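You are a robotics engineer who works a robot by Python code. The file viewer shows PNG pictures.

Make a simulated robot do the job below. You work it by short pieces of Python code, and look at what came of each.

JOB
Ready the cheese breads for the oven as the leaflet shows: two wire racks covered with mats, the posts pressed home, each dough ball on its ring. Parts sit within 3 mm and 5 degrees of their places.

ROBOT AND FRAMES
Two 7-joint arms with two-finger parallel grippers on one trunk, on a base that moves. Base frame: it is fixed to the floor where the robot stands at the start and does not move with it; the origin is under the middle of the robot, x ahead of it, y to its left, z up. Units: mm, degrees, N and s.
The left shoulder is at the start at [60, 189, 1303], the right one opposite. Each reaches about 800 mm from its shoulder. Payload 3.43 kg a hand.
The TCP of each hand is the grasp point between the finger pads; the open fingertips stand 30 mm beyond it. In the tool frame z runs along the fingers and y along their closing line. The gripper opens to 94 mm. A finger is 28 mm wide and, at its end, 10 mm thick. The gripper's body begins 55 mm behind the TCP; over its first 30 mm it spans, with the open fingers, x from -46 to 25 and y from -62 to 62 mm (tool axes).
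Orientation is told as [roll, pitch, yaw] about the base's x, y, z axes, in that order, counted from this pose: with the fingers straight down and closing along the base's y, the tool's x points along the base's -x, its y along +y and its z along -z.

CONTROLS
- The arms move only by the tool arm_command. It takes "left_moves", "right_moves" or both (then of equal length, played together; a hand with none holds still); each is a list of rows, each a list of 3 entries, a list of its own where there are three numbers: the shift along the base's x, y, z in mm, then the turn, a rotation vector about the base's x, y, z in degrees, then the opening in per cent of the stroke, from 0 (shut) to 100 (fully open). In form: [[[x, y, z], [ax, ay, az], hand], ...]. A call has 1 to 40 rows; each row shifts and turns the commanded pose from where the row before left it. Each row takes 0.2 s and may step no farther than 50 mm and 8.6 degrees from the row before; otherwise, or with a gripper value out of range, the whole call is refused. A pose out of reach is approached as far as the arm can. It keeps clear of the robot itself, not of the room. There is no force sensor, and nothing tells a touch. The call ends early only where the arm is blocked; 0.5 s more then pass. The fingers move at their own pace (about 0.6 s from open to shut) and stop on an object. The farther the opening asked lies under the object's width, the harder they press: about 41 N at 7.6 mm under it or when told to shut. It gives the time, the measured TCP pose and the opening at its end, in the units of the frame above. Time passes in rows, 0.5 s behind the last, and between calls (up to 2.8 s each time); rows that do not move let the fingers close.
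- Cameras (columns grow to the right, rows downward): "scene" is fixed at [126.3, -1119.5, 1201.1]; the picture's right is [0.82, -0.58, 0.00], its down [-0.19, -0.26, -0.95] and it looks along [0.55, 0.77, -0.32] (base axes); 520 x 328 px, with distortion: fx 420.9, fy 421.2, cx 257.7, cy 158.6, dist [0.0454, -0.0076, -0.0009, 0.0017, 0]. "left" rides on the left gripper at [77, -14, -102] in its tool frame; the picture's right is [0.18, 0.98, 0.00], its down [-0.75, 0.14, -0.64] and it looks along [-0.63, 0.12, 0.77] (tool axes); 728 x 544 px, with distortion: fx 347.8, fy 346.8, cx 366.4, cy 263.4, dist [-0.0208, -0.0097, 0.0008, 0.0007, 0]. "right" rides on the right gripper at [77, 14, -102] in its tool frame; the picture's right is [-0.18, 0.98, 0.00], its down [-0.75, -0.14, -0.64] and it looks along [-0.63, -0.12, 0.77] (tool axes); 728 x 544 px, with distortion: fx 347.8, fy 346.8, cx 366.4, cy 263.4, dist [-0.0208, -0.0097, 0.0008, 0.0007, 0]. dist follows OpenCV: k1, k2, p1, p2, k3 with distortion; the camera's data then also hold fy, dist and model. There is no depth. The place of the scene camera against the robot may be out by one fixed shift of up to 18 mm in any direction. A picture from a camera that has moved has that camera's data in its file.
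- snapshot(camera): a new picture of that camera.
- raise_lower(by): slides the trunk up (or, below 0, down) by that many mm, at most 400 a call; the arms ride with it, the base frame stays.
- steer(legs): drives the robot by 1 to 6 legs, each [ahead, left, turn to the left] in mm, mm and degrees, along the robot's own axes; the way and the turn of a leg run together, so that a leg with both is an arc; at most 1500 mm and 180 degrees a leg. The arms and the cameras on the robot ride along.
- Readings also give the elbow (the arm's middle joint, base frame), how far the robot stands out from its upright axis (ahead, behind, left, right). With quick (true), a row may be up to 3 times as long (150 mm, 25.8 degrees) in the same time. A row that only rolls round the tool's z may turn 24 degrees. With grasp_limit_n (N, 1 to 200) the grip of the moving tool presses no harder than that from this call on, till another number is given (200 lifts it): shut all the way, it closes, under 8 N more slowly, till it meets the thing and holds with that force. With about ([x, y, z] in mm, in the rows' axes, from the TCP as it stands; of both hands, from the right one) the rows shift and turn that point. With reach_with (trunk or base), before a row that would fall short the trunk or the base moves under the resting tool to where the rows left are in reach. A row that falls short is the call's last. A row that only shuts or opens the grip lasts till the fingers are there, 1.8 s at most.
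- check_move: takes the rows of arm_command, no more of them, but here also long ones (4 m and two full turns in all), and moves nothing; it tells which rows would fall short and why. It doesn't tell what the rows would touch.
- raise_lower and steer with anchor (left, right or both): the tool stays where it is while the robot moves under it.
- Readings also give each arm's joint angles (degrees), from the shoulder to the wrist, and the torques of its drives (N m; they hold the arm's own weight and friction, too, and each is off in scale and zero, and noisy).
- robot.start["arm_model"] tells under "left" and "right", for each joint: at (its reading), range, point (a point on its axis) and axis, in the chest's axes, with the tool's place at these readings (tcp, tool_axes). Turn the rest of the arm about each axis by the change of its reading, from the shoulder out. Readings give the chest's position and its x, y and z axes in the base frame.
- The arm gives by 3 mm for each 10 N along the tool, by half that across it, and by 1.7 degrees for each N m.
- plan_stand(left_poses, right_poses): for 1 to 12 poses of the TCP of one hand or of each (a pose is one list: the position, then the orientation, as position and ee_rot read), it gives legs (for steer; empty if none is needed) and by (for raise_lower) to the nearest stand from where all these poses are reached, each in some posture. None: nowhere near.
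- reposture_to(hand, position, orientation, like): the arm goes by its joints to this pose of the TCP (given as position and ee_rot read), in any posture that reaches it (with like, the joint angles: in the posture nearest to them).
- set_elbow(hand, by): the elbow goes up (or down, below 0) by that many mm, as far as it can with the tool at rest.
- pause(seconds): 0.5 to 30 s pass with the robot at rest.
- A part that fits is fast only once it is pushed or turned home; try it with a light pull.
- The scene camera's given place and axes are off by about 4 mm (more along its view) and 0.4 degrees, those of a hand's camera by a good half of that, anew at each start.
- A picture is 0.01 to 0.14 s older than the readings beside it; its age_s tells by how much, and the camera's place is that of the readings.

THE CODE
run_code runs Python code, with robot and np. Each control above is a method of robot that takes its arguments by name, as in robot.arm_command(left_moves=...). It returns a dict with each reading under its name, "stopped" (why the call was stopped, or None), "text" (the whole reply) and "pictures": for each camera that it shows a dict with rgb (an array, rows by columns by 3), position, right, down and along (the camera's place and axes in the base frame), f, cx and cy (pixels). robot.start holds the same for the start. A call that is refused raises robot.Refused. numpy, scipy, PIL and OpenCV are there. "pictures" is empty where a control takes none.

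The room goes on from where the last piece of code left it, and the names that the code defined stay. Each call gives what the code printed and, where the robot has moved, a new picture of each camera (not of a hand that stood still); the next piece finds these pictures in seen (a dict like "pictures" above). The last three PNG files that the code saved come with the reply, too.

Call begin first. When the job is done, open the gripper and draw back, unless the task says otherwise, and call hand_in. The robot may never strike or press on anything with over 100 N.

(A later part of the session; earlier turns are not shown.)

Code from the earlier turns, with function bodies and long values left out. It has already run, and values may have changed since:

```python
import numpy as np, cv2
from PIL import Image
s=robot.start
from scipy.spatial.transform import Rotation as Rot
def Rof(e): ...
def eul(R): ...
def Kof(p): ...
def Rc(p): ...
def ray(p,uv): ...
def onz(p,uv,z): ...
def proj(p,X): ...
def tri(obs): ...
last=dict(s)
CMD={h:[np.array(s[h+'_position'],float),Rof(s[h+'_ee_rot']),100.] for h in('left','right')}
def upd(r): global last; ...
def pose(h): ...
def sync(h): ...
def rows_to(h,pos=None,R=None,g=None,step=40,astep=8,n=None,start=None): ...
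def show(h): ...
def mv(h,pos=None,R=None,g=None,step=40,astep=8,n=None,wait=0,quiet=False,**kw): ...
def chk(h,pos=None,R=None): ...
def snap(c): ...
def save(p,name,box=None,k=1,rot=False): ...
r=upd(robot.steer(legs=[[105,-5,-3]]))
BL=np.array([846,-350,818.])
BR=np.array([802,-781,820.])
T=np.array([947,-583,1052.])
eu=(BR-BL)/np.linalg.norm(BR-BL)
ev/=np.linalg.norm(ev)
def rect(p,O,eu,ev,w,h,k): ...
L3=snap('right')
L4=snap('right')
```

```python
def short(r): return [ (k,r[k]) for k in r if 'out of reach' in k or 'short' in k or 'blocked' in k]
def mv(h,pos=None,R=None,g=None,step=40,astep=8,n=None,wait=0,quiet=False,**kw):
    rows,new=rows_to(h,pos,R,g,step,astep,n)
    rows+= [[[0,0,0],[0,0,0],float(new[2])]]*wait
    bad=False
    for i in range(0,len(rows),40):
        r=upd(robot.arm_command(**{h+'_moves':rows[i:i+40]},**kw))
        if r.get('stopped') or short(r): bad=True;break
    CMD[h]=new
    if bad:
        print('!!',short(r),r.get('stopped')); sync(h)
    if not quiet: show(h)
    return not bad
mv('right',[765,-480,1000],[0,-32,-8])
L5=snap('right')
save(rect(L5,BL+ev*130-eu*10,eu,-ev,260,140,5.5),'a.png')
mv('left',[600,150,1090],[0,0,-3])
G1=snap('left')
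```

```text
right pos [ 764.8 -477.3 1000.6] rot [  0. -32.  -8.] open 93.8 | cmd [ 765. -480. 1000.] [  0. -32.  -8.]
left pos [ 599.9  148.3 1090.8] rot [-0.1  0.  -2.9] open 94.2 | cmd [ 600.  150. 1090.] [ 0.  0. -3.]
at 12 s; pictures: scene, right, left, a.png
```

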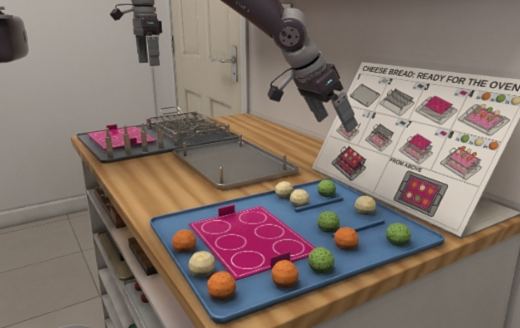

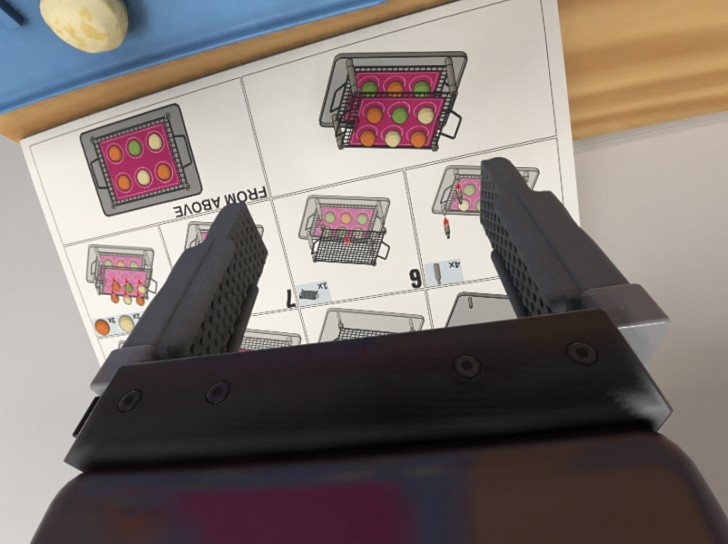

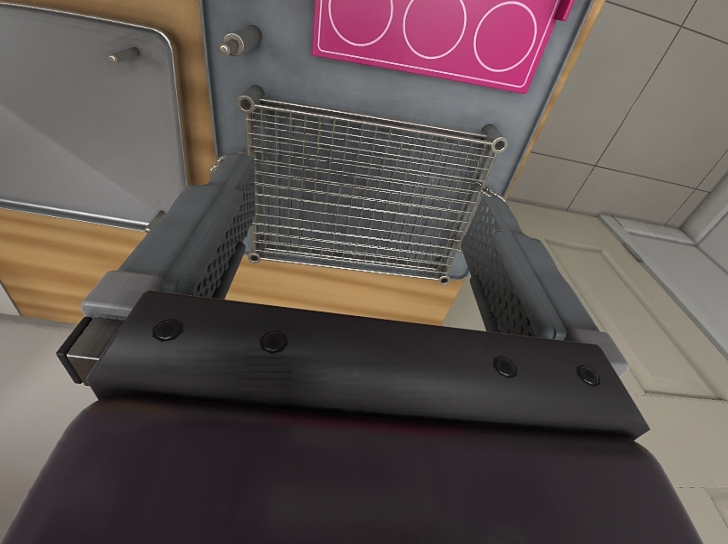

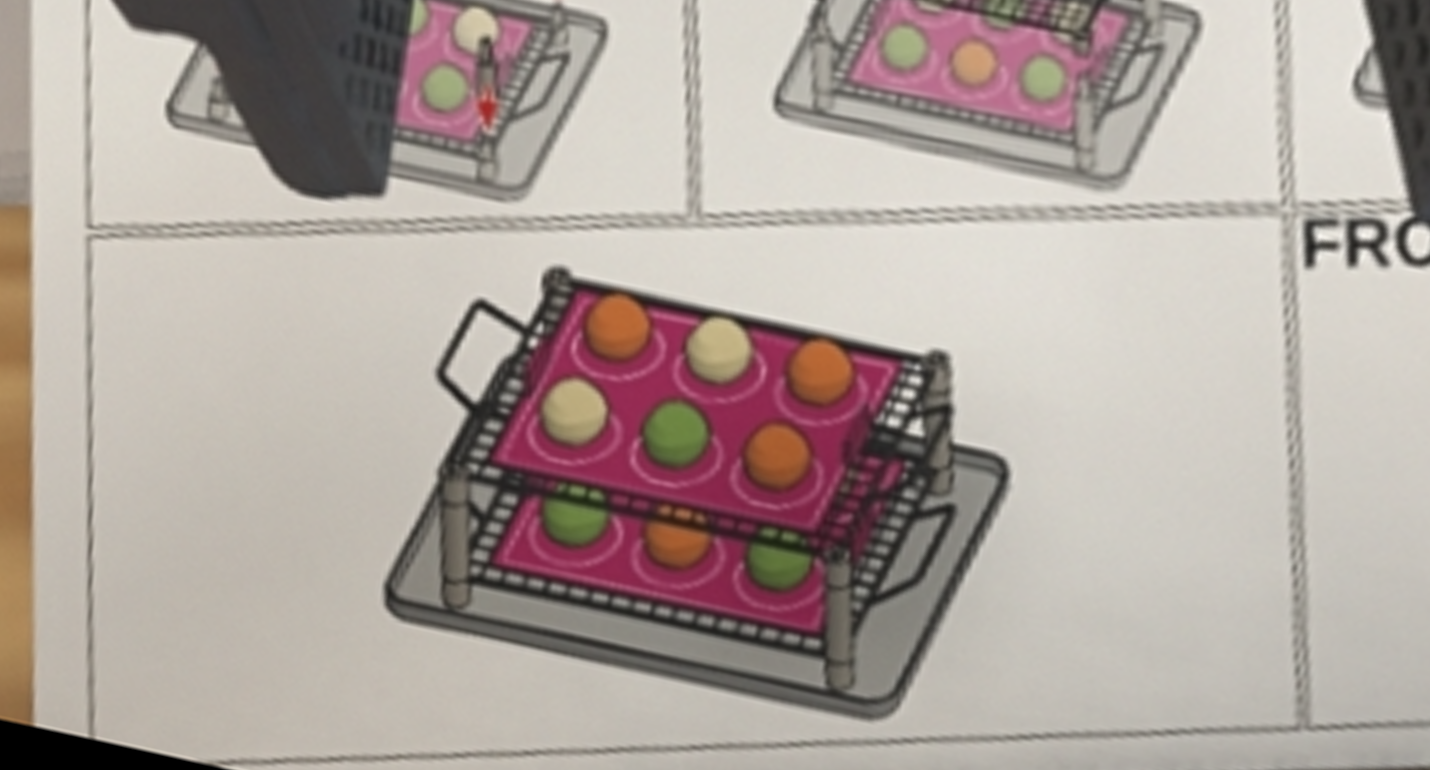

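```python
save(G1,'a.png',box=(190,20,540,300),k=4,rot=True)
mv('right',[620,-250,1070],[0,0,-3])
N1=snap('right')
mv('left',[680,160,1040],[0,0,-3])
G2=snap('left')
save(G2,'b.png',box=(100,0,640,300),k=2.8,rot=True)
```

```text
right pos [ 618.7 -249.6 1071.5] rot [ 0.1  0.1 -3. ] open 93.8 | cmd [ 620. -250. 1070.] [ 0.  0. -3.]
left pos [ 680.5  157.4 1040.3] rot [-0.1  0.1 -3. ] open 94.2 | cmd [ 680.  160. 1040.] [ 0.  0. -3.]
at 17 s; pictures: scene, right, left, a.png, b.png
```

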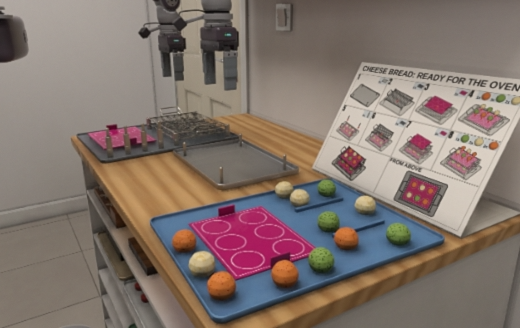

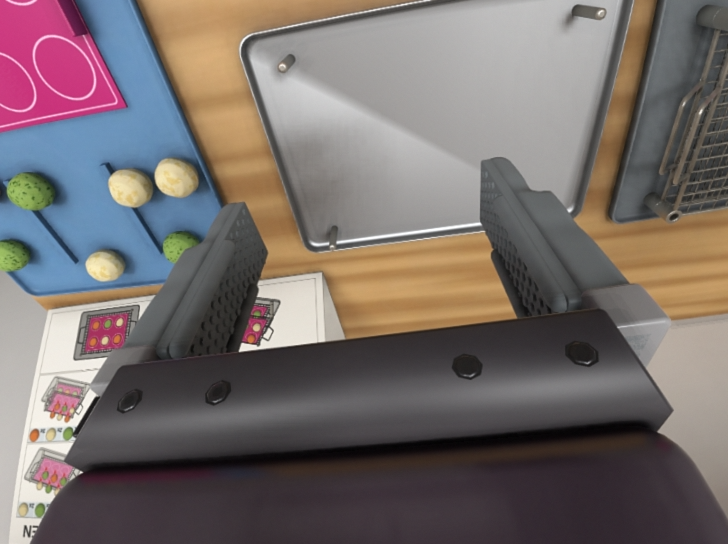

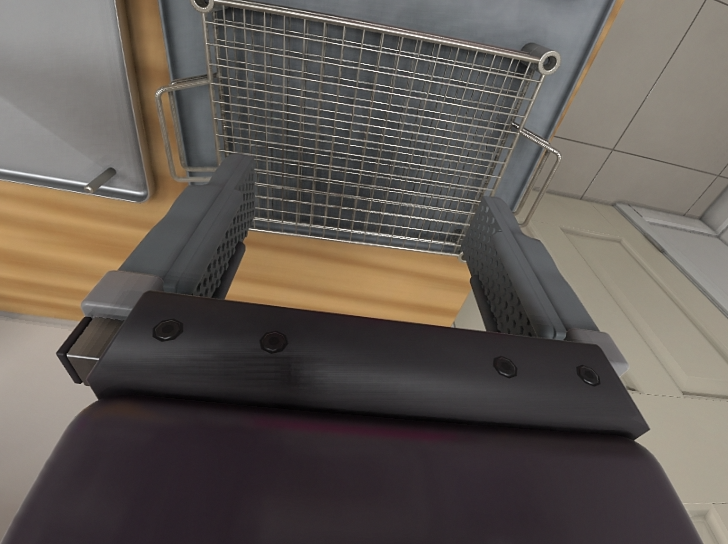

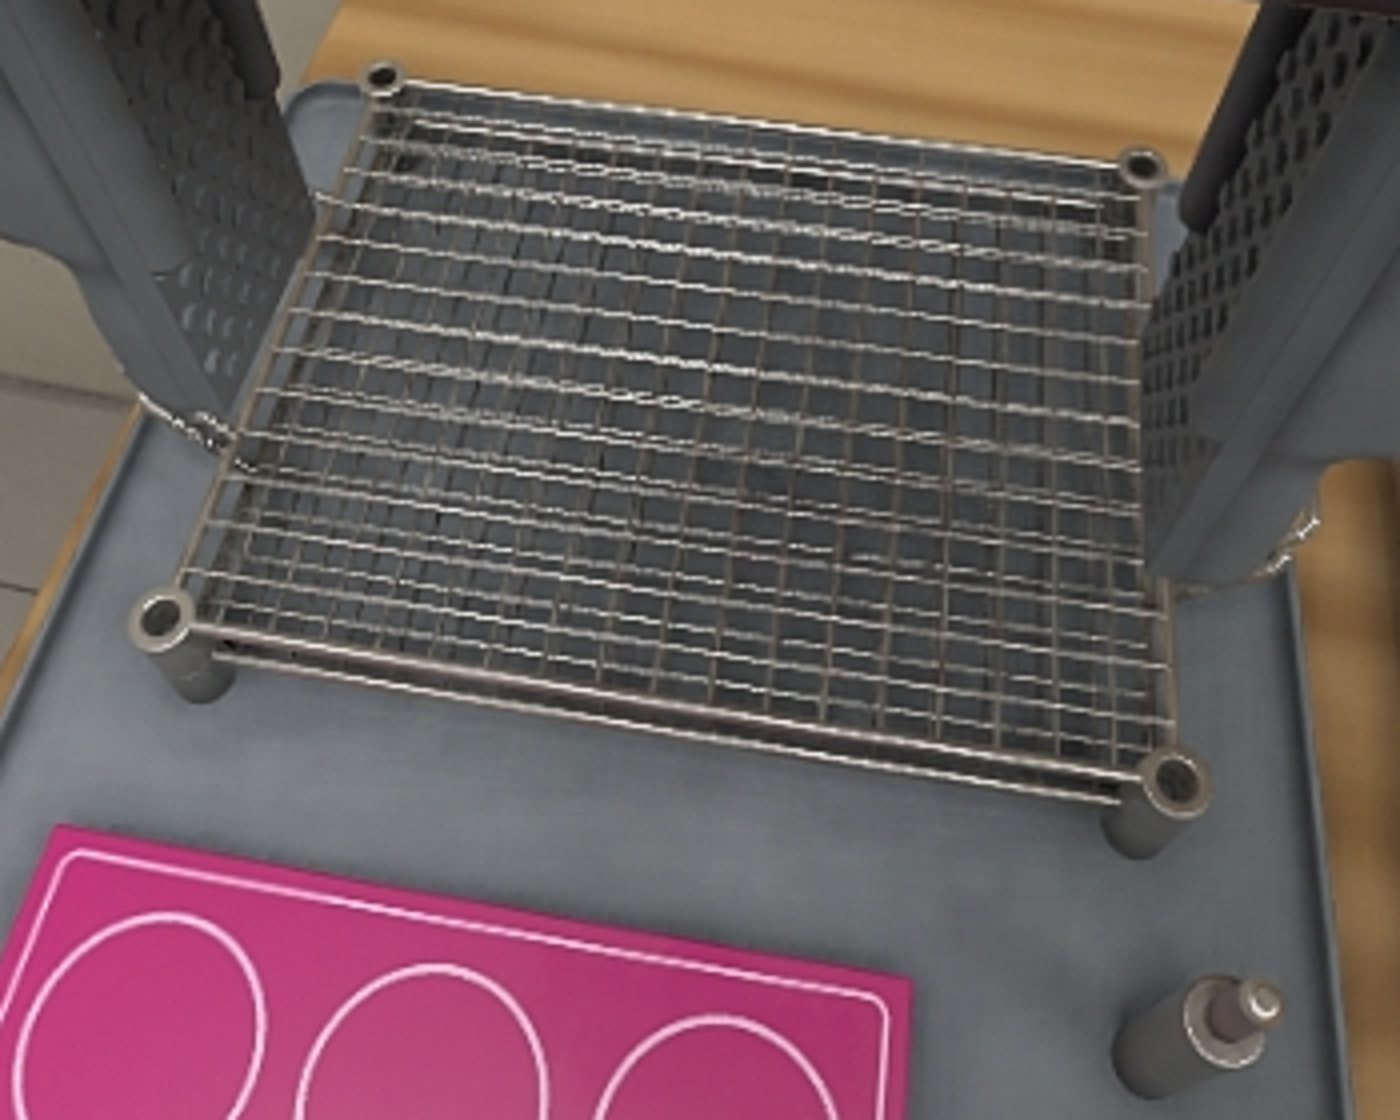

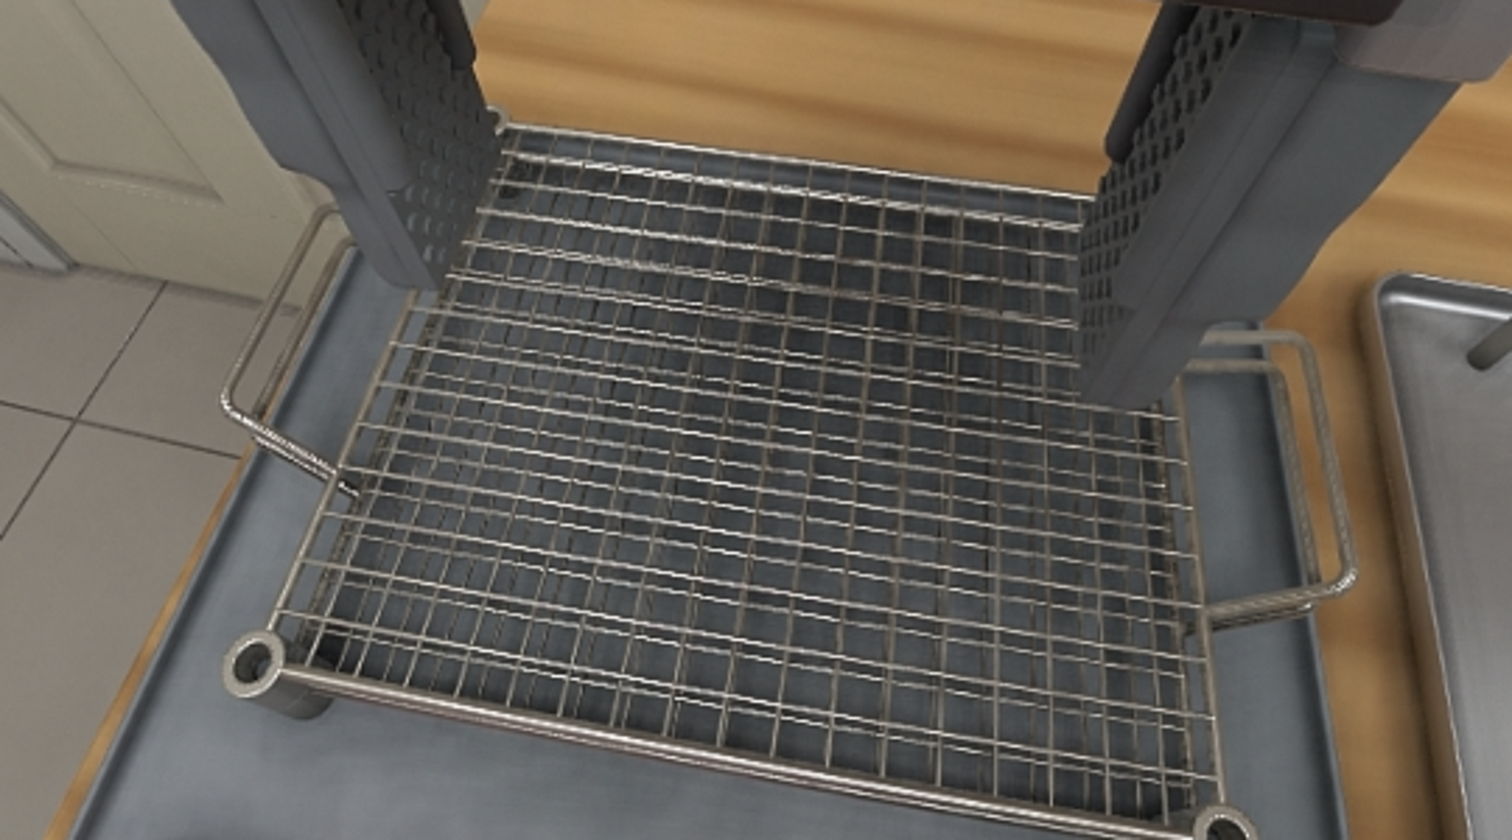

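```python
for i in range(3):
    upd(robot.pause(seconds=0.7)); show('left'); show('right'); print(last['robot x, y, heading'],last['chest position'])
for i in range(3):
    mv('left',CMD['left'][0]+[0,1,0])
for i in range(3):
    mv('left',CMD['left'][0]+[0,-1,0])
print(G2['position'],G2['right'].tolist())
```

```text
left pos [ 680.6  157.4 1040.3] rot [-0.1  0.1 -3. ] open 94.2 | cmd [ 680.  160. 1040.] [ 0.  0. -3.]
right pos [ 619.2 -249.4 1070.8] rot [ 0.1  0.  -3. ] open 93.8 | cmd [ 620. -250. 1070.] [ 0.  0. -3.]
[104.9, -10.2, -3.0] [109.4, -9.4, 1304.8]
left pos [ 680.6  157.5 1040.3] rot [-0.1  0.1 -3. ] open 94.2 | cmd [ 680.  160. 1040.] [ 0.  0. -3.]
right pos [ 619.2 -249.4 1070.8] rot [ 0.1  0.  -3. ] open 93.8 | cmd [ 620. -250. 1070.] [ 0.  0. -3.]
[104.9, -10.2, -3.0] [109.4, -9.4, 1304.8]
left pos [ 680.6  157.5 1040.3] rot [-0.1  0.1 -3. ] open 94.2 | cmd [ 680.  160. 1040.] [ 0.  0. -3.]
right pos [ 619.2 -249.4 1070.8] rot [ 0.1  0.  -3. ] open 93.8 | cmd [ 620. -250. 1070.] [ 0.  0. -3.]
[104.8, -10.2, -3.0] [109.4, -9.4, 1304.8]
left pos [ 681.1  159.  1039.7] rot [-0.1  0.  -2.9] open 94.2 | cmd [ 680.  161. 1040.] [ 0.  0. -3.]
left pos [ 680.   160.3 1040. ] rot [-0.1  0.  -3.1] open 94.2 | cmd [ 680.  162. 1040.] [ 0.  0. -3.]
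left pos [ 681.2  160.9 1040. ] rot [-0.1  0.  -3.1] open 94.2 | cmd [ 680.  163. 1040.] [ 0.  0. -3.]
left pos [ 681.2  160.9 1040. ] rot [ 0.   0.1 -2.9] open 94.2 | cmd [ 680.  162. 1040.] [ 0.  0. -3.]
left pos [ 682.1  159.9 1039.4] rot [-0.1  0.  -3.1] open 94.2 | cmd [ 680.  161. 1040.] [ 0.  0. -3.]
left pos [ 681.9  159.6 1039.4] rot [-0.1  0.  -3.1] open 94.2 | cmd [ 680.  160. 1040.] [ 0.  0. -3.]
[ 603.   147.7 1141.3] [-0.1323, 0.9912, -0.0017]
at 22 s; pictures: scene
```

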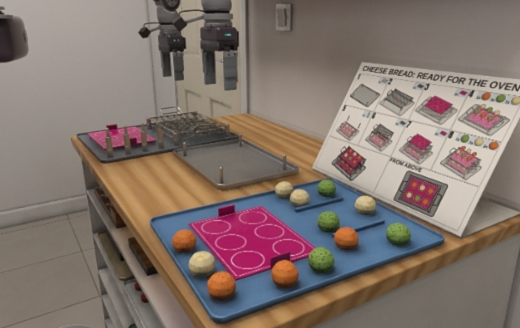

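```python
def camtool(h):
    p=s['pictures'][h]; R=Rof(s[h+'_ee_rot']); 
    return R.T@(p['position']-np.array(s[h+'_position'])), Rc(p)@R   # rows: right,down,along in the tool frame
CT={h:camtool(h) for h in('left','right')}
def viewpose(h,target,dist,e,uv=(366,100)):
    R=Rof(e); c,A=CT[h]
    d=np.array([(uv[0]-366.4)/347.8,(uv[1]-263.4)/346.8,1]);d/=np.linalg.norm(d)
    return np.array(target)-dist*(R@(A.T@d))-R@c
def ok(h,pos,R):
    rows,new=rows_to(h,pos,R)
    t=robot.check_move(**{h+'_moves':rows[:40]})['text']
    if 'every row is in reach' not in t: print(t[:230]); return False
    return True
PIC=[]
def grab(h,tag=''):
    p=dict(snap(h)); p['h']=h; p['tag']=tag; p['tcp']=pose(h); p['open']=last[h+'_opening']; PIC.append(p); return p
def sheet(ps,name,cols=3,k=0.7,box=None):
    ims=[p['rgb'] if isinstance(p,dict) else p for p in ps]
    if box: ims=[i[box[1]:box[3],box[0]:box[2]] for i in ims]
    ims=[cv2.resize(i,None,fx=k,fy=k,interpolation=cv2.INTER_AREA if k<1 else cv2.INTER_CUBIC) for i in ims]
    while len(ims)%cols: ims.append(np.zeros_like(ims[0]))
    Image.fromarray(np.vstack([np.hstack(ims[i:i+cols]) for i in range(0,len(ims),cols)])).save(name)
mv('right',[520,-480,1070],[0,0,-3])
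M1=[495,190,826]
cal=[]
for e,d,uv in [([0,0,-3],280,(366,100)),([0,-20,-3],290,(366,130)),([0,15,-3],300,(366,150)),([20,0,-3],290,(330,110)),([-20,0,-3],290,(400,110)),([0,0,-50],280,(366,110)),([0,0,-95],280,(366,120)),([0,0,-45],350,(200,90)),([0,0,0],350,(550,100)),([0,0,45],280,(366,110)),([0,0,85],280,(366,120))]:
    pos=viewpose('left',M1,d,e,uv)
    if pos[2]>975 and ok('left',pos,e):
        mv('left',pos,e,wait=1); cal.append(grab('left','m1'))
    else: print('skip',e,pos)
sheet(cal,'a.png',cols=4,k=0.55,box=(0,0,728,360))
```

```text
right pos [ 519.1 -479.1 1070.9] rot [ 0.2  0.1 -3. ] open 93.8 | cmd [ 520. -480. 1070.] [ 0.  0. -3.]
left pos [501.5 190.1 994.4] rot [ 0.   0.  -3.1] open 94.2 | cmd [501.9 191.2 994.8] [ 0.  0. -3.]
left pos [421.8 189.3 984.4] rot [  0. -20.  -3.] open 94.2 | cmd [421.3 191.3 982.6] [  0. -20.  -3.]
left pos [ 508.8  184.1 1005.5] rot [ 0.1 15.1 -2.8] open 94.2 | cmd [ 508.5  183.5 1005. ] [ 0. 15. -3.]
left pos [ 487.4  154.1 1001.4] rot [20.   0.1 -2.9] open 94.2 | cmd [486.3 155.7 999.9] [20.  0. -3.]
left pos [ 499.6  223.4 1000.1] rot [-19.8  -0.2  -3.1] open 94.2 | cmd [499.6 225.9 999.6] [-20.   0.  -3.]
left pos [496.5 187.9 994.3] rot [  0.2  -0.2 -50.2] open 94.2 | cmd [495.6 189.9 993. ] [  0.   0. -50.]
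left pos [495.4 195.9 992.4] rot [ -0.2   0.1 -95.1] open 94.2 | cmd [494.7 196.  991. ] [  0.   0. -95.]
left pos [ 575.4  301.3 1038.1] rot [ -0.2  -0.1 -45. ] open 94.2 | cmd [ 576.   301.5 1037. ] [  0.   0. -45.]
left pos [ 520.9   39.7 1030.5] rot [ 0.1 -0.1  0. ] open 94.2 | cmd [ 520.5   41.4 1029.4] [0. 0. 0.]
left pos [496.  187.3 994.6] rot [-0.3 -0.2 44.9] open 94.2 | cmd [495.  190.6 993. ] [ 0.  0. 45.]
left pos [494.6 182.8 992.5] rot [ 0.  -0.1 85.1] open 94.2 | cmd [495.3 184.  991. ] [ 0.  0. 85.]
at 45 s; pictures: scene, right, left, a.png
```

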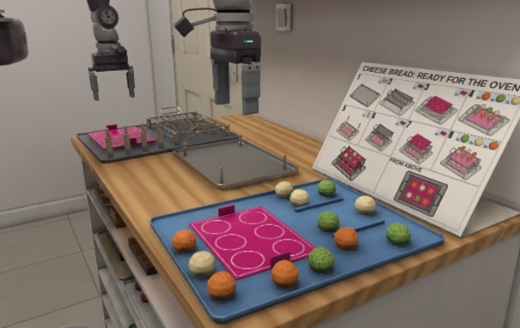

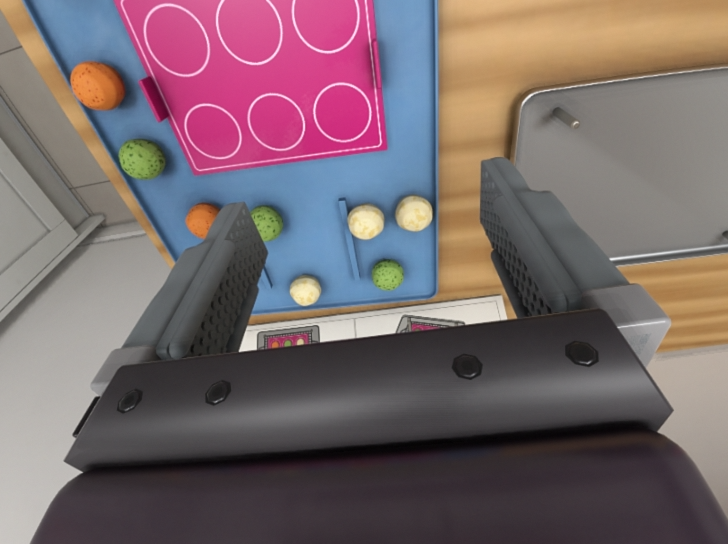

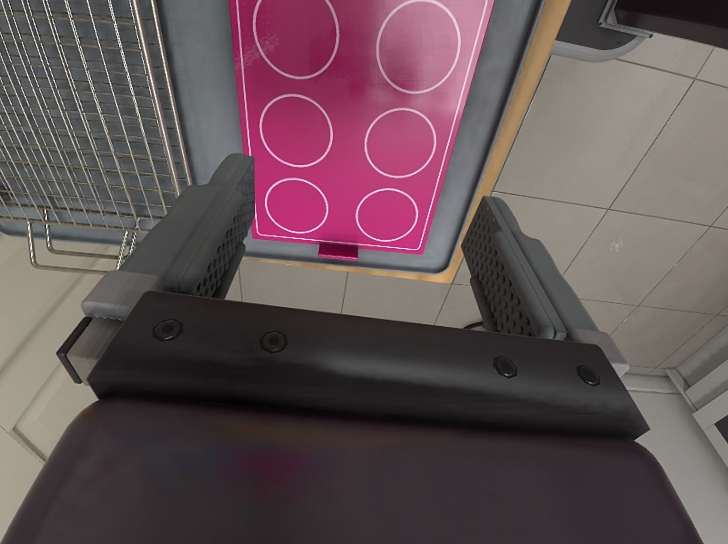

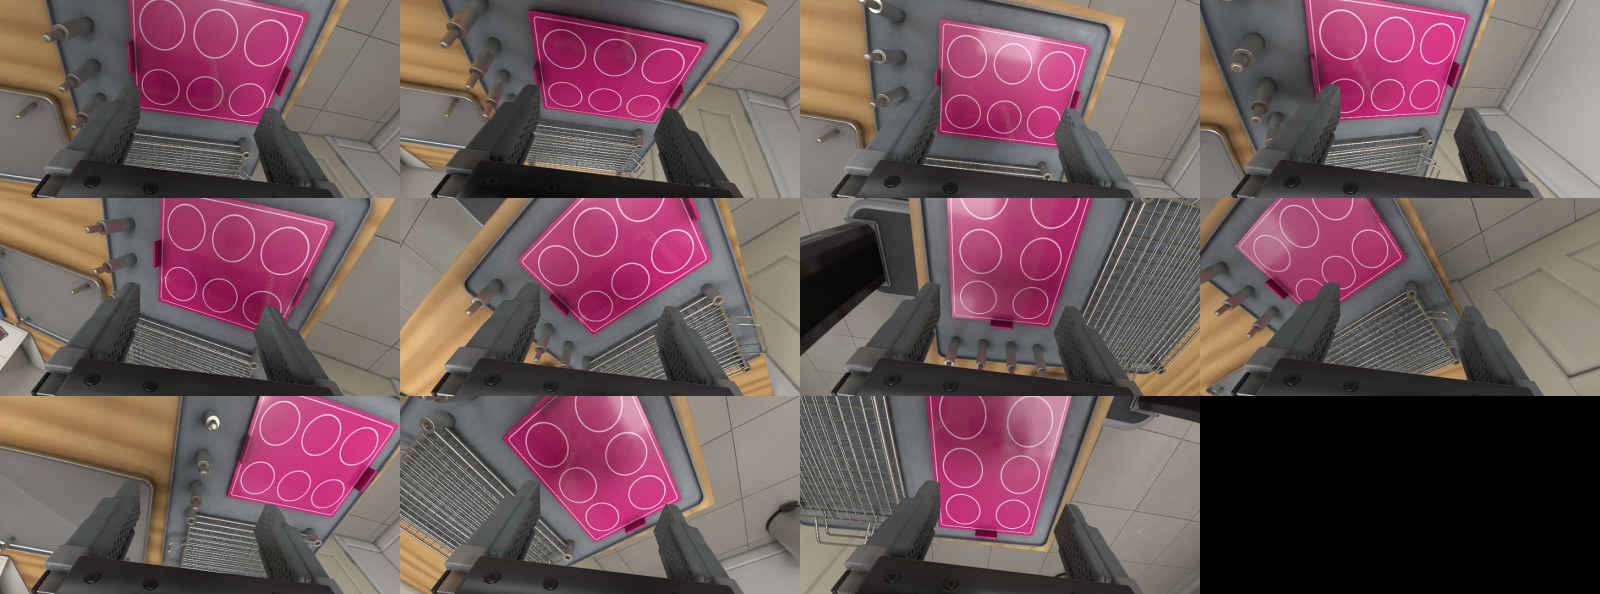

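```python
mv('left',[520,190,1060],[0,0,-3])
M2=[485,-560,826]
calR=[]
for e,d,uv in [([0,0,-3],290,(366,110)),([0,-20,-3],300,(366,130)),([0,15,-3],300,(366,150)),([-20,0,-3],290,(400,110)),([20,0,-3],300,(330,110)),([0,0,45],290,(366,110)),([0,0,85],290,(366,120)),([0,0,35],350,(550,90)),([0,0,0],350,(200,100)),([0,0,-50],290,(366,110)),([0,0,-95],290,(366,120))]:
    pos=viewpose('right',M2,d,e,uv)
    if pos[2]>975 and ok('right',pos,e):
        mv('right',pos,e,wait=1); calR.append(grab('right','m2'))
    else: print('skip',e,pos)
sheet(calR,'a.png',cols=4,k=0.55,box=(0,0,728,360))
save(cal[1],'b.png',box=(0,0,640,330),k=2.4,rot=True)
```

```text
left pos [ 520.7  188.6 1060.8] rot [-0.2 -0.1 -3. ] open 94.2 | cmd [ 520.  190. 1060.] [ 0.  0. -3.]
right pos [ 483.6 -557.6 1004.9] rot [ 0.2  0.1 -3. ] open 93.8 | cmd [ 484.7 -559.5 1003.3] [ 0.  0. -3.]
right pos [ 406.6 -550.3  992.3] rot [  0.1 -19.8  -3.1] open 93.8 | cmd [ 407.  -552.3  991.7] [  0. -20.  -3.]
right hand would fall short: row 5 (row 5: joint 6 at its end (1 is at the shoulder); short by 5.0 mm and 2.0 degrees; no clear posture reaches the last pose from here; it does with the base 100.0 mm ahead and 0.0 to the left; it 
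skip [0, 15, -3] [ 501.2 -554.6 1005.2]
right pos [ 481.3 -521.4  999.9] rot [-20.    0.3  -2.9] open 93.8 | cmd [ 482.2 -523.  1000.1] [-20.   0.  -3.]
right hand would fall short: row 5 (row 5: joint 6 at its end (1 is at the shoulder); short by 15.0 mm and 8.0 degrees; no clear posture reaches the last pose from here; it does with the base 0.0 mm ahead and -100.0 to the left; i
skip [20, 0, -3] [ 485.6 -596.5 1010.2]
right pos [ 484.3 -558.3 1003.4] rot [ 0.1 -0.3 45.2] open 93.8 | cmd [ 484.4 -559.9 1003.3] [ 0.  0. 45.]
right pos [ 481.3 -566.6 1001.5] rot [ 0.2 -0.1 85.2] open 93.8 | cmd [ 482.6 -566.8 1001.2] [ 0.  0. 85.]
right hand would fall short: row 4, 5, 6, 7 (row 4: joint 6 at its end (1 is at the shoulder); short by 13.0 mm and 4.0 degrees; no clear posture reaches the last pose from here; it does with the base 71.0 mm ahead and -71.0 to th
skip [0, 0, 35] [ 552.8 -693.1 1032.9]
right pos [ 507.3 -422.9 1036.6] rot [-0.2 -0.4  0. ] open 93.8 | cmd [ 509.  -422.9 1035. ] [0. 0. 0.]
right pos [ 483.6 -557.3 1003.3] rot [ -0.1   0.3 -49.8] open 93.8 | cmd [ 485.2 -559.4 1003.3] [  0.   0. -50.]
right pos [ 487.1 -552.5 1001.7] rot [ -0.4   0.1 -95. ] open 93.8 | cmd [ 487.4 -553.2 1001.2] [  0.   0. -95.]
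at 61 s; pictures: scene, right, left, a.png, b.png
```

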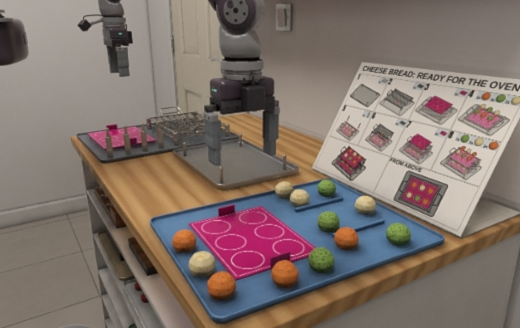

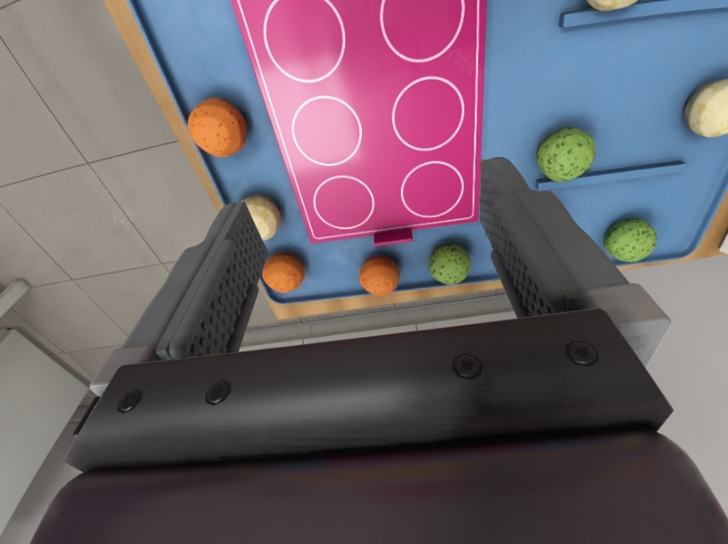

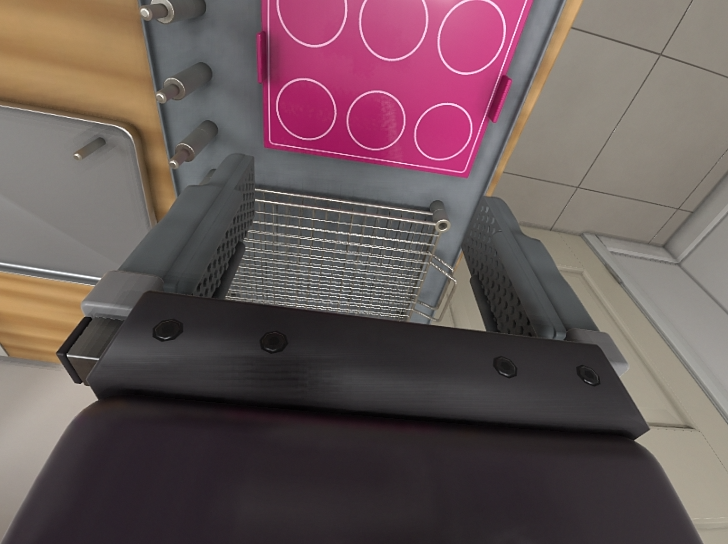

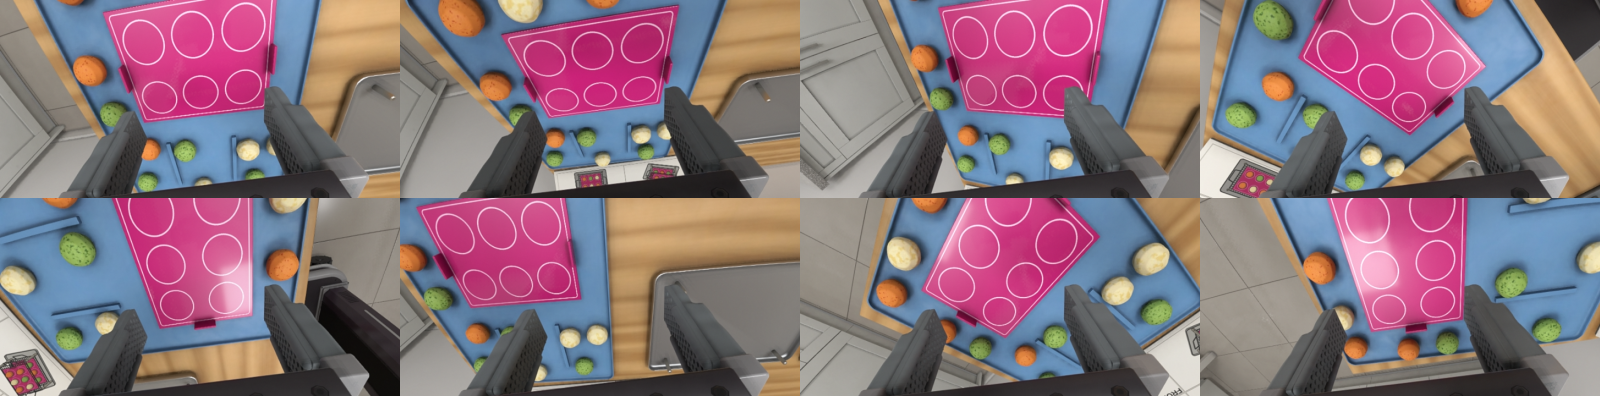

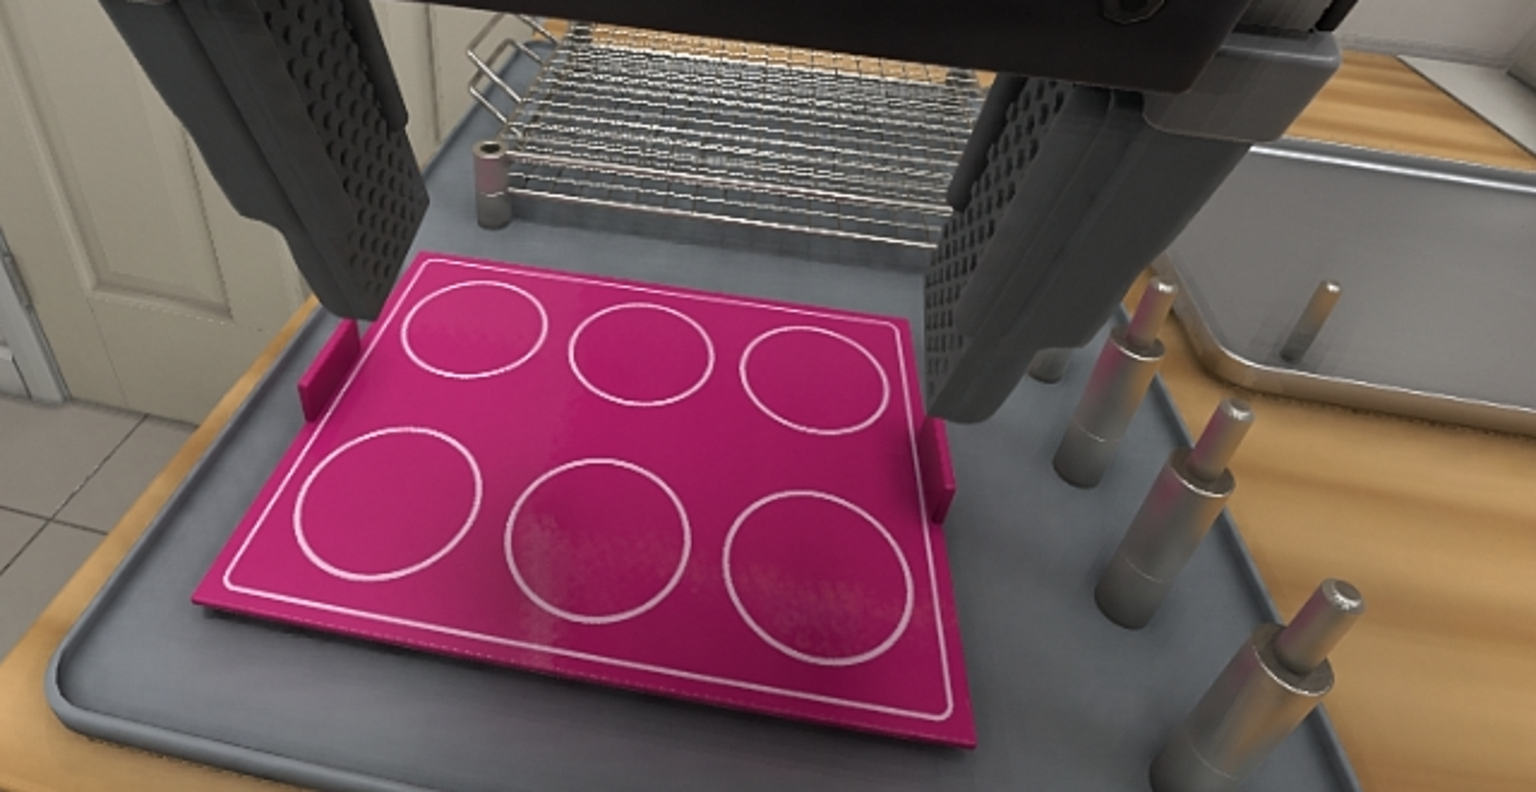

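```python
from scipy.optimize import least_squares
from scipy.ndimage import map_coordinates, gaussian_filter
def top(p,c,z,w,h,k):
    # picture up = +x, picture right = -y ; centre c
    return rect(p,np.array([c[0]+h/2,c[1]+w/2,z]),np.array([0,-1.,0]),np.array([-1.,0,0]),w,h,k)
def top2xy(uv,c,w,h,k):
    uv=np.array(uv,float); return np.stack([c[0]+h/2-uv[...,1]/k,c[1]+w/2-uv[...,0]/k],-1)
ims=[top(cal[2],M1,832,260,200,3),top(cal[6],M1,832,260,200,3),top(calR[1],M2,824,260,200,3),top(calR[4],M2,824,260,200,3)]
sheet(ims,'a.png',cols=2,k=1)
```

```text
at 61 s; pictures: a.png
```

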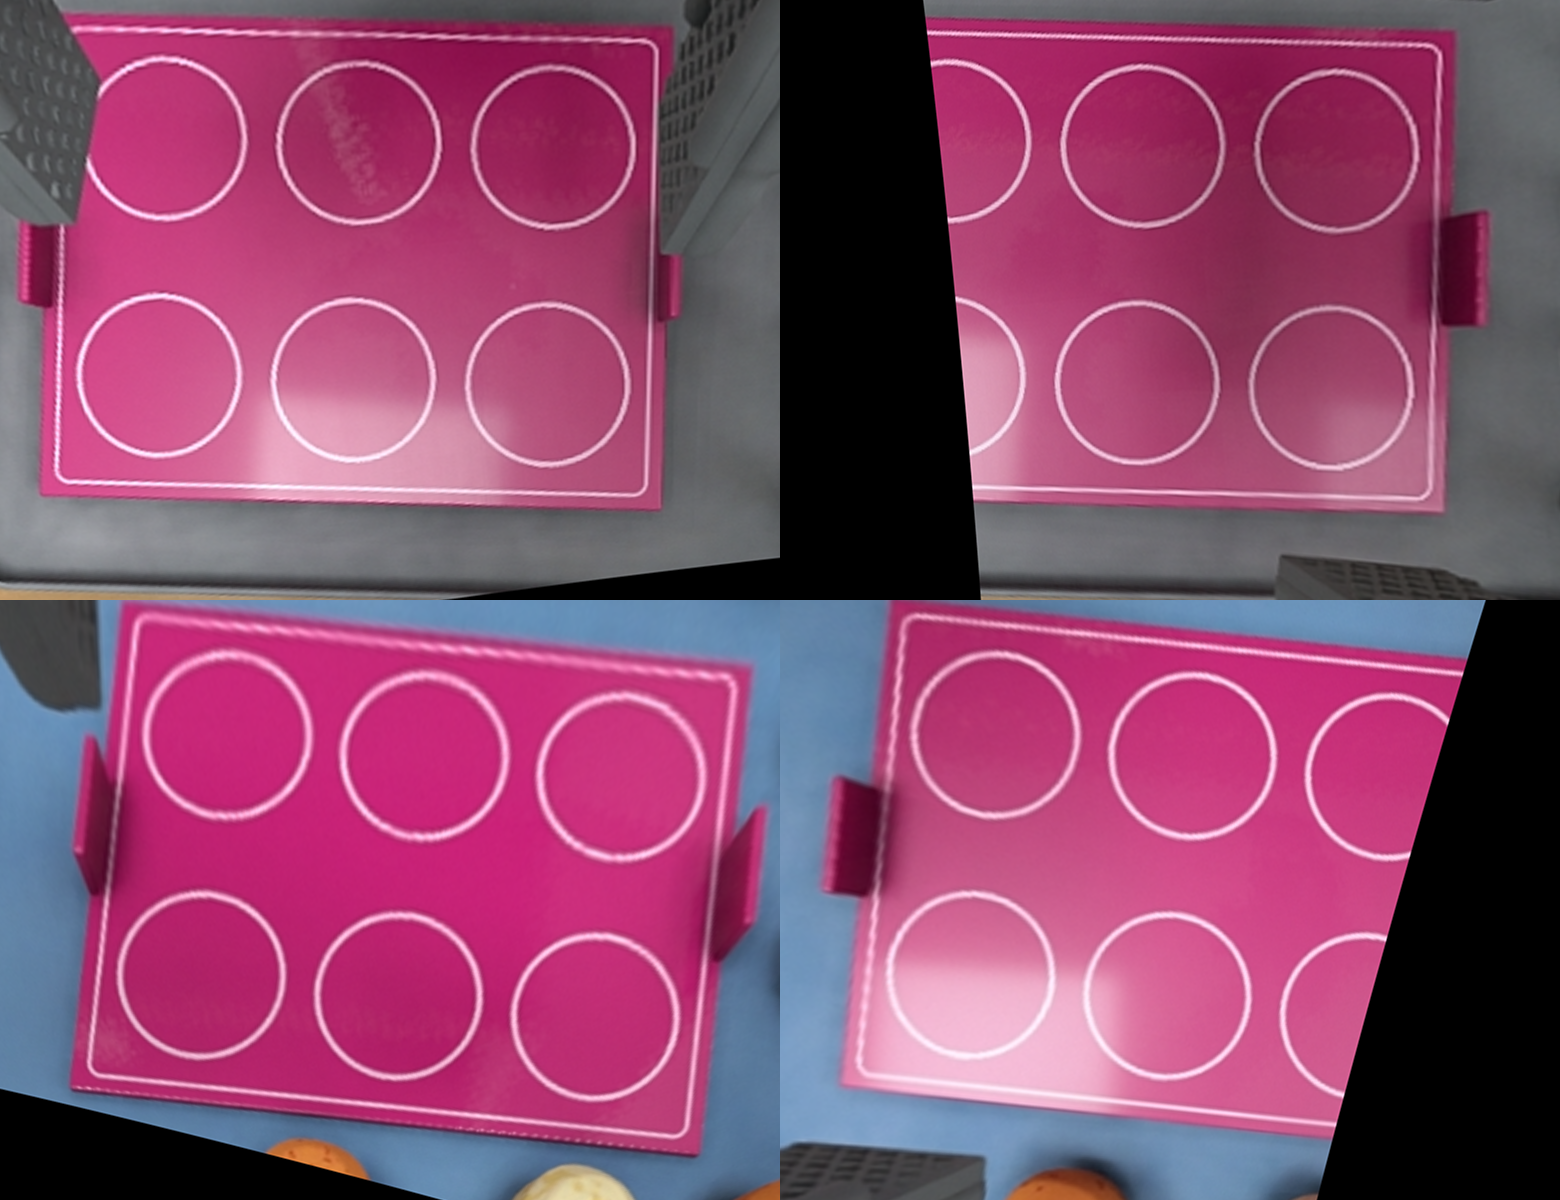

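```python
def samp(p,X,ch=None):
    sh=X.shape[:-1]; uv=proj(p,X.reshape(-1,3))
    im=p['rgb'].astype(float)
    out=np.stack([map_coordinates(im[...,c],[uv[:,1],uv[:,0]],order=1,cval=np.nan) for c in range(3)],-1)
    return out.reshape(sh+(3,))
def fitring(p,c,z,r=27,w=5,minfrac=0.6):
    c=np.array(c[:2],float)
    for it in range(3):
        th=np.linspace(0,2*np.pi,90,endpoint=False); rr=np.arange(r-w,r+w+.01,0.2)
        X=np.stack([c[0]+np.cos(th)[:,None]*rr,c[1]+np.sin(th)[:,None]*rr,np.full((90,len(rr)),z)],-1)
        S=samp(p,X); g=S[...,1]
        pts=[]
        for i in range(90):
            if np.isnan(g[i]).any(): continue
            if np.percentile(S[i,:,0]-S[i,:,1],80)<40 or (S[i,:,0]-S[i,:,1]).min()<3: continue
            v=g[i]-np.median(g[i]); j=v.argmax()
            if v[j]<25 or j<3 or j>len(rr)-4: continue
            ww=np.clip(v-v[j]*0.4,0,None)*(abs(rr-rr[j])<2)
            ro=(ww*rr).sum()/ww.sum(); pts.append(c+ro*np.array([np.cos(th[i]),np.sin(th[i])]))
        if len(pts)<90*minfrac: return None
        pts=np.array(pts)
        f=least_squares(lambda q:np.linalg.norm(pts-q[:2],axis=1)-q[2],[*c,r],loss='soft_l1',f_scale=0.2)
        c=f.x[:2]; w=3.5; r=f.x[2]
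    return np.array([*c,z]),r,len(pts),np.std(f.fun)
GRID=np.array([[a*39.5,b*65.,0] for a in(1,-1) for b in(1,0,-1)])  # back row left..right, front row left..right
def matpts(c,yaw,G=None): return np.array(c)+(GRID if G is None else G)@Rot.from_euler('z',yaw,degrees=True).as_matrix().T
MAT={'m1':matpts([*top2xy((357,262),M1,260,200,3),832],-1.3),'m2':matpts([*top2xy((412,276),M2,260,200,3),824],-6)}
DEL={'left':np.zeros(6),'right':np.zeros(6)}
def corr(p,d=None,n=None):
    d=DEL[p['h']] if d is None else d
    R=Rc(p); q=dict(p)
    pos=np.array(p['position'])+R.T@d[:3]; Rn=Rot.from_rotvec(d[3:],degrees=True).as_matrix()@R
    if n is not None:
        Q=Rot.from_rotvec(n[3:],degrees=True).as_matrix(); t=p['tcp'][0]
        pos=t+Q@(pos-t)+n[:3]; Rn=Rn@Q.T
    q['position']=pos; q['right'],q['down'],q['along']=Rn; return q
def detect(ps):
    obs=[]
    for i,p in enumerate(ps):
        q=corr(p)
        for j,c in enumerate(MAT[p['tag']]):
            f=fitring(q,c,c[2],minfrac=0.75)
            if f: obs.append((i,j,proj(q,f[0]),f[1]))
    return obs
def BA(ps,obs):
    tags=sorted(set(p['tag'] for p in ps))
    def un(x):
        D={'left':x[:6],'right':x[6:12]}; G=np.array([[a*x[12],b*x[13],0] for a in(1,-1) for b in(1,0,-1)])
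        M={t:matpts(x[14+4*k:17+4*k],x[17+4*k],G) for k,t in enumerate(tags)}
        return D,M,x[14+4*len(tags):].reshape(-1,6)
    def res(x):
        D,M,N=un(x); out=[]
        for i,p in enumerate(ps):
            o=[a for a in obs if a[0]==i]
            if not o: continue
            q=corr(p,D[p['h']],N[i])
            out+=list(((proj(q,M[p['tag']][[a[1] for a in o]])-np.array([a[2] for a in o]))/0.15).ravel())
        return np.r_[out,(N/[.4,.4,.4,.08,.08,.08]).ravel(),x[:12]/([3,3,3,.4,.4,.4]*2)]
    x0=np.r_[DEL['left'],DEL['right'],39.5,65,np.concatenate([[*MAT[t].mean(0),-3] for t in tags]),np.zeros(6*len(ps))]
    f=least_squares(res,x0,loss='soft_l1',f_scale=2)
    cov=np.linalg.inv(f.jac.T@f.jac)
    return f,un(f.x),np.sqrt(np.diag(cov))
np.set_printoptions(precision=2)
ps=cal+calR
for it in range(2):
    obs=detect(ps); f,(D,M,N),sd=BA(ps,obs)
    DEL.update(D); MAT.update(M)
    print(len(obs),np.mean([o[3] for o in obs]),'px rms',f.fun[:2*len(obs)].std()*.15); print(f.x[:22]); print(sd[:22]); print(N.std(0))
print(N)
```

```text
94 26.696656468022688 px rms 0.043510987514739786
[  -0.63    0.97    0.11    0.01   -0.16   -0.16    0.61   -2.7     5.23   -0.09   -0.14   -0.13   39.06   64.06  507.96  201.14  835.41   -1.42  490.82
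 -564.49  825.87   -6.05]
[0.42 0.61 0.72 0.06 0.1  0.1  0.53 0.82 0.88 0.08 0.14 0.13 0.08 0.12 0.24 0.24 0.74 0.13 0.24 0.24 1.02 0.17]
[0.34 0.29 0.31 0.03 0.03 0.03]
98 26.229486266535986 px rms 0.043124509617730365
[  -0.63    0.95    0.11    0.01   -0.16   -0.16    0.59   -2.74    5.23   -0.08   -0.14   -0.14   39.06   64.06  507.96  201.14  835.4    -1.41  490.82
 -564.48  825.87   -6.06]
[0.42 0.61 0.72 0.06 0.1  0.1  0.51 0.8  0.88 0.07 0.13 0.13 0.08 0.12 0.24 0.24 0.74 0.13 0.24 0.24 1.02 0.17]
[0.34 0.29 0.31 0.03 0.03 0.03]
[[ 0.13  0.1  -0.4  -0.01 -0.    0.01]
 [-0.24 -0.22  0.77 -0.01 -0.02  0.02]
 [-0.3  -0.33 -0.25 -0.04  0.04  0.01]
 [-0.08  0.19 -0.32 -0.01  0.02 -0.01]
 [-0.98  0.24 -0.11  0.04  0.07 -0.06]
 [ 0.2  -0.31  0.73 -0.04 -0.04 -0.02]
 [ 0.55  0.88  0.02  0.05 -0.05  0.04]
 [ 0.14 -0.46  0.32 -0.08 -0.01  0.  ]
 [ 0.33 -0.17  0.06  0.01 -0.04 -0.01]
 [ 0.28  0.03 -0.32 -0.01 -0.02  0.03]
 [-0.29  0.25 -0.17  0.    0.05 -0.01]
 [-0.12  0.08 -0.05  0.03  0.01 -0.03]
 [ 0.14  0.17  0.09 -0.02 -0.03  0.05]
 [ 0.02 -0.1  -0.04 -0.01  0.01 -0.02]
 [ 0.55  0.19 -0.2   0.01 -0.06  0.04]
 [-0.14 -0.26 -0.06 -0.03  0.02  0.01]
 [-0.19  0.04 -0.01  0.01  0.04 -0.04]
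 [-0.25 -0.02  0.19 -0.01  0.02 -0.02]
 [ 0.07 -0.1   0.08 -0.03 -0.01  0.01]]
at 61 s; pictures: none, as the robot has not moved
```

```python
AM=s['arm_model']
def fk(h,q):
    m=AM[h]; R=np.eye(3); t=np.zeros(3)
    for i in range(7):
        Ri=Rot.from_rotvec(np.array(m['axis'][i])*np.radians(q[i]-m['at'][i])).as_matrix(); pt=np.array(m['point'][i])
        t=t+R@(pt-Ri@pt); R=R@Ri
    return R@np.array(m['tcp'])+t, R@np.array(m['tool_axes']).T
for h in('left','right'):
    p_,R_=fk(h,last[h+'_joint angles']); C=np.array(last['chest axes']).T
    print(C@p_+last['chest position'],last[h+'_position'],eul(C@R_))
def ik(h,pos,e,base=None,margin=3):
    bx,by,hd,cz=base if base is not None else (*last['robot x, y, heading'],last['chest position'][2])
    C=Rot.from_euler('z',hd,degrees=True).as_matrix()
    pt=C.T@(np.array(pos)-[bx+2,by,cz]); Rt=C.T@(Rof(e) if np.ndim(e)==1 else e)
    rg=np.array(AM[h]['range']); 
    def r(q):
        p_,R_=fk(h,q); return np.r_[p_-pt,Rot.from_matrix(R_@Rt.T).as_rotvec(degrees=True)*5,(q[2]-12)*0.001]
    f=least_squares(r,AM[h]['at'],bounds=(rg[:,0]+margin,rg[:,1]-margin),max_nfev=60)
    return round(float(np.linalg.norm(f.fun[:6])),1),np.round(f.x)
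for cz in (1303,1230,1170,1120):
  for pit in (0,-15,-30):
    xs=[x for x in range(620,900,15) if ik('left',[x,180,880],[0,pit,0],(105,-10,0,cz))[0]<0.5]
    print(cz,pit,max(xs) if xs else None)
```

```text
[ 519.1   190.19 1061.77] [522.0, 189.5, 1061.3] [-0.12 -0.19 -2.84]
[ 484.91 -550.28 1003.21] [487.1, -552.5, 1001.7] [ -0.25   0.02 -94.96]
1303 0 710
1303 -15 755
1303 -30 800
1230 0 710
1230 -15 785
1230 -30 830
1170 0 710
1170 -15 800
1170 -30 845
1120 0 695
1120 -15 800
1120 -30 845
at 61 s; pictures: none, as the robot has not moved
```

```python
mv('right',[500,-400,1040],[0,-10,-3])
r=upd(robot.raise_lower(by=-100,anchor='both')); print(r['text'])
sync('left');sync('right')
PAN=[690,-190,845]
panv=[]
for e,d,uv,T in [([0,-15,-3],330,(380,110),PAN),([0,-35,-3],330,(380,120),PAN),([0,-15,-3],230,(366,110),[680,-310,845]),([15,-25,20],300,(366,110),[700,-190,845]),([0,-20,10],230,(366,110),[690,-80,845])]:
    pos=viewpose('right',T,d,e,uv)
    if pos[2]>940 and ok('right',pos,e):
        mv('right',pos,e,wait=1); panv.append(grab('right','pan'))
    else: print('skip',e,pos)
sheet(panv,'a.png',cols=2,k=1,box=(0,0,728,360))
```

```text
right pos [ 501.3 -398.7 1041.6] rot [ -0.2 -10.   -2.6] open 93.8 | cmd [ 500. -400. 1040.] [  0. -10.  -3.]
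t: 66.9
left_position: [520.8, 189.3, 1061.0]
left_ee_rot: [-0.1, 0.0, -2.8]
left_opening: 94.2
left_joint angles: [5.0, 8.9, 30.9, 103.1, 0.1, 36.9, -4.9]
left_joint torques: [0.41, -10.8, -11.71, -5.59, 0.22, -0.07, -0.01]
left_elbow: [327.6, 181.4, 1462.1]
right_position: [501.3, -398.7, 1041.9]
right_ee_rot: [-0.2, -10.0, -2.7]
right_opening: 93.8
right_joint angles: [29.5, 18.7, 24.1, 103.1, 11.2, 25.6, -39.4]
right_joint torques: [-0.24, -10.73, -8.28, -3.75, 0.14, -0.24, -0.02]
right_elbow: [312.8, -299.3, 1446.8]
trunk travel left (down, up): [-773.0, 217.0]
robot x, y, heading: [104.9, -10.2, -3.0]
stands out: [450.0, 237.0, 280.0, 431.0]
chest position: [106.6, -8.2, 1206.2]
chest axes: [[0.9986, -0.0528, -0.0013], [0.0528, 0.9986, 0.0004], [0.0012, -0.0005, 1.0]]
right pos [ 620.  -195.8 1048.5] rot [ -0.1 -14.7  -3.3] open 93.8 | cmd [ 620.98 -195.68 1049.77] [  0. -15.  -3.]
right hand would fall short: row 3 (row 3: joint 2 at its end (1 is at the shoulder); short by 8.0 mm and 2.0 degrees; another posture of the arm reaches the last pose; with reach_with the robot looks for a place from which the ro
skip [0, -35, -3] [ 550.36 -190.69 1007.71]
right pos [ 662.4 -311.7  964.5] rot [  0.4 -15.   -3.2] open 93.8 | cmd [ 664.22 -311.89  964.6 ] [  0. -15.  -3.]
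right pos [ 640.5 -260.4 1006.6] rot [ 14.9 -24.9  20.1] open 93.8 | cmd [ 641.82 -261.57 1007.57] [ 15. -25.  20.]
right pos [663.6 -87.4 962. ] rot [  0.1 -20.    9.9] open 93.8 | cmd [664.85 -87.19 962.78] [ -0. -20.  10.]
at 76 s; pictures: scene, right, a.png
```

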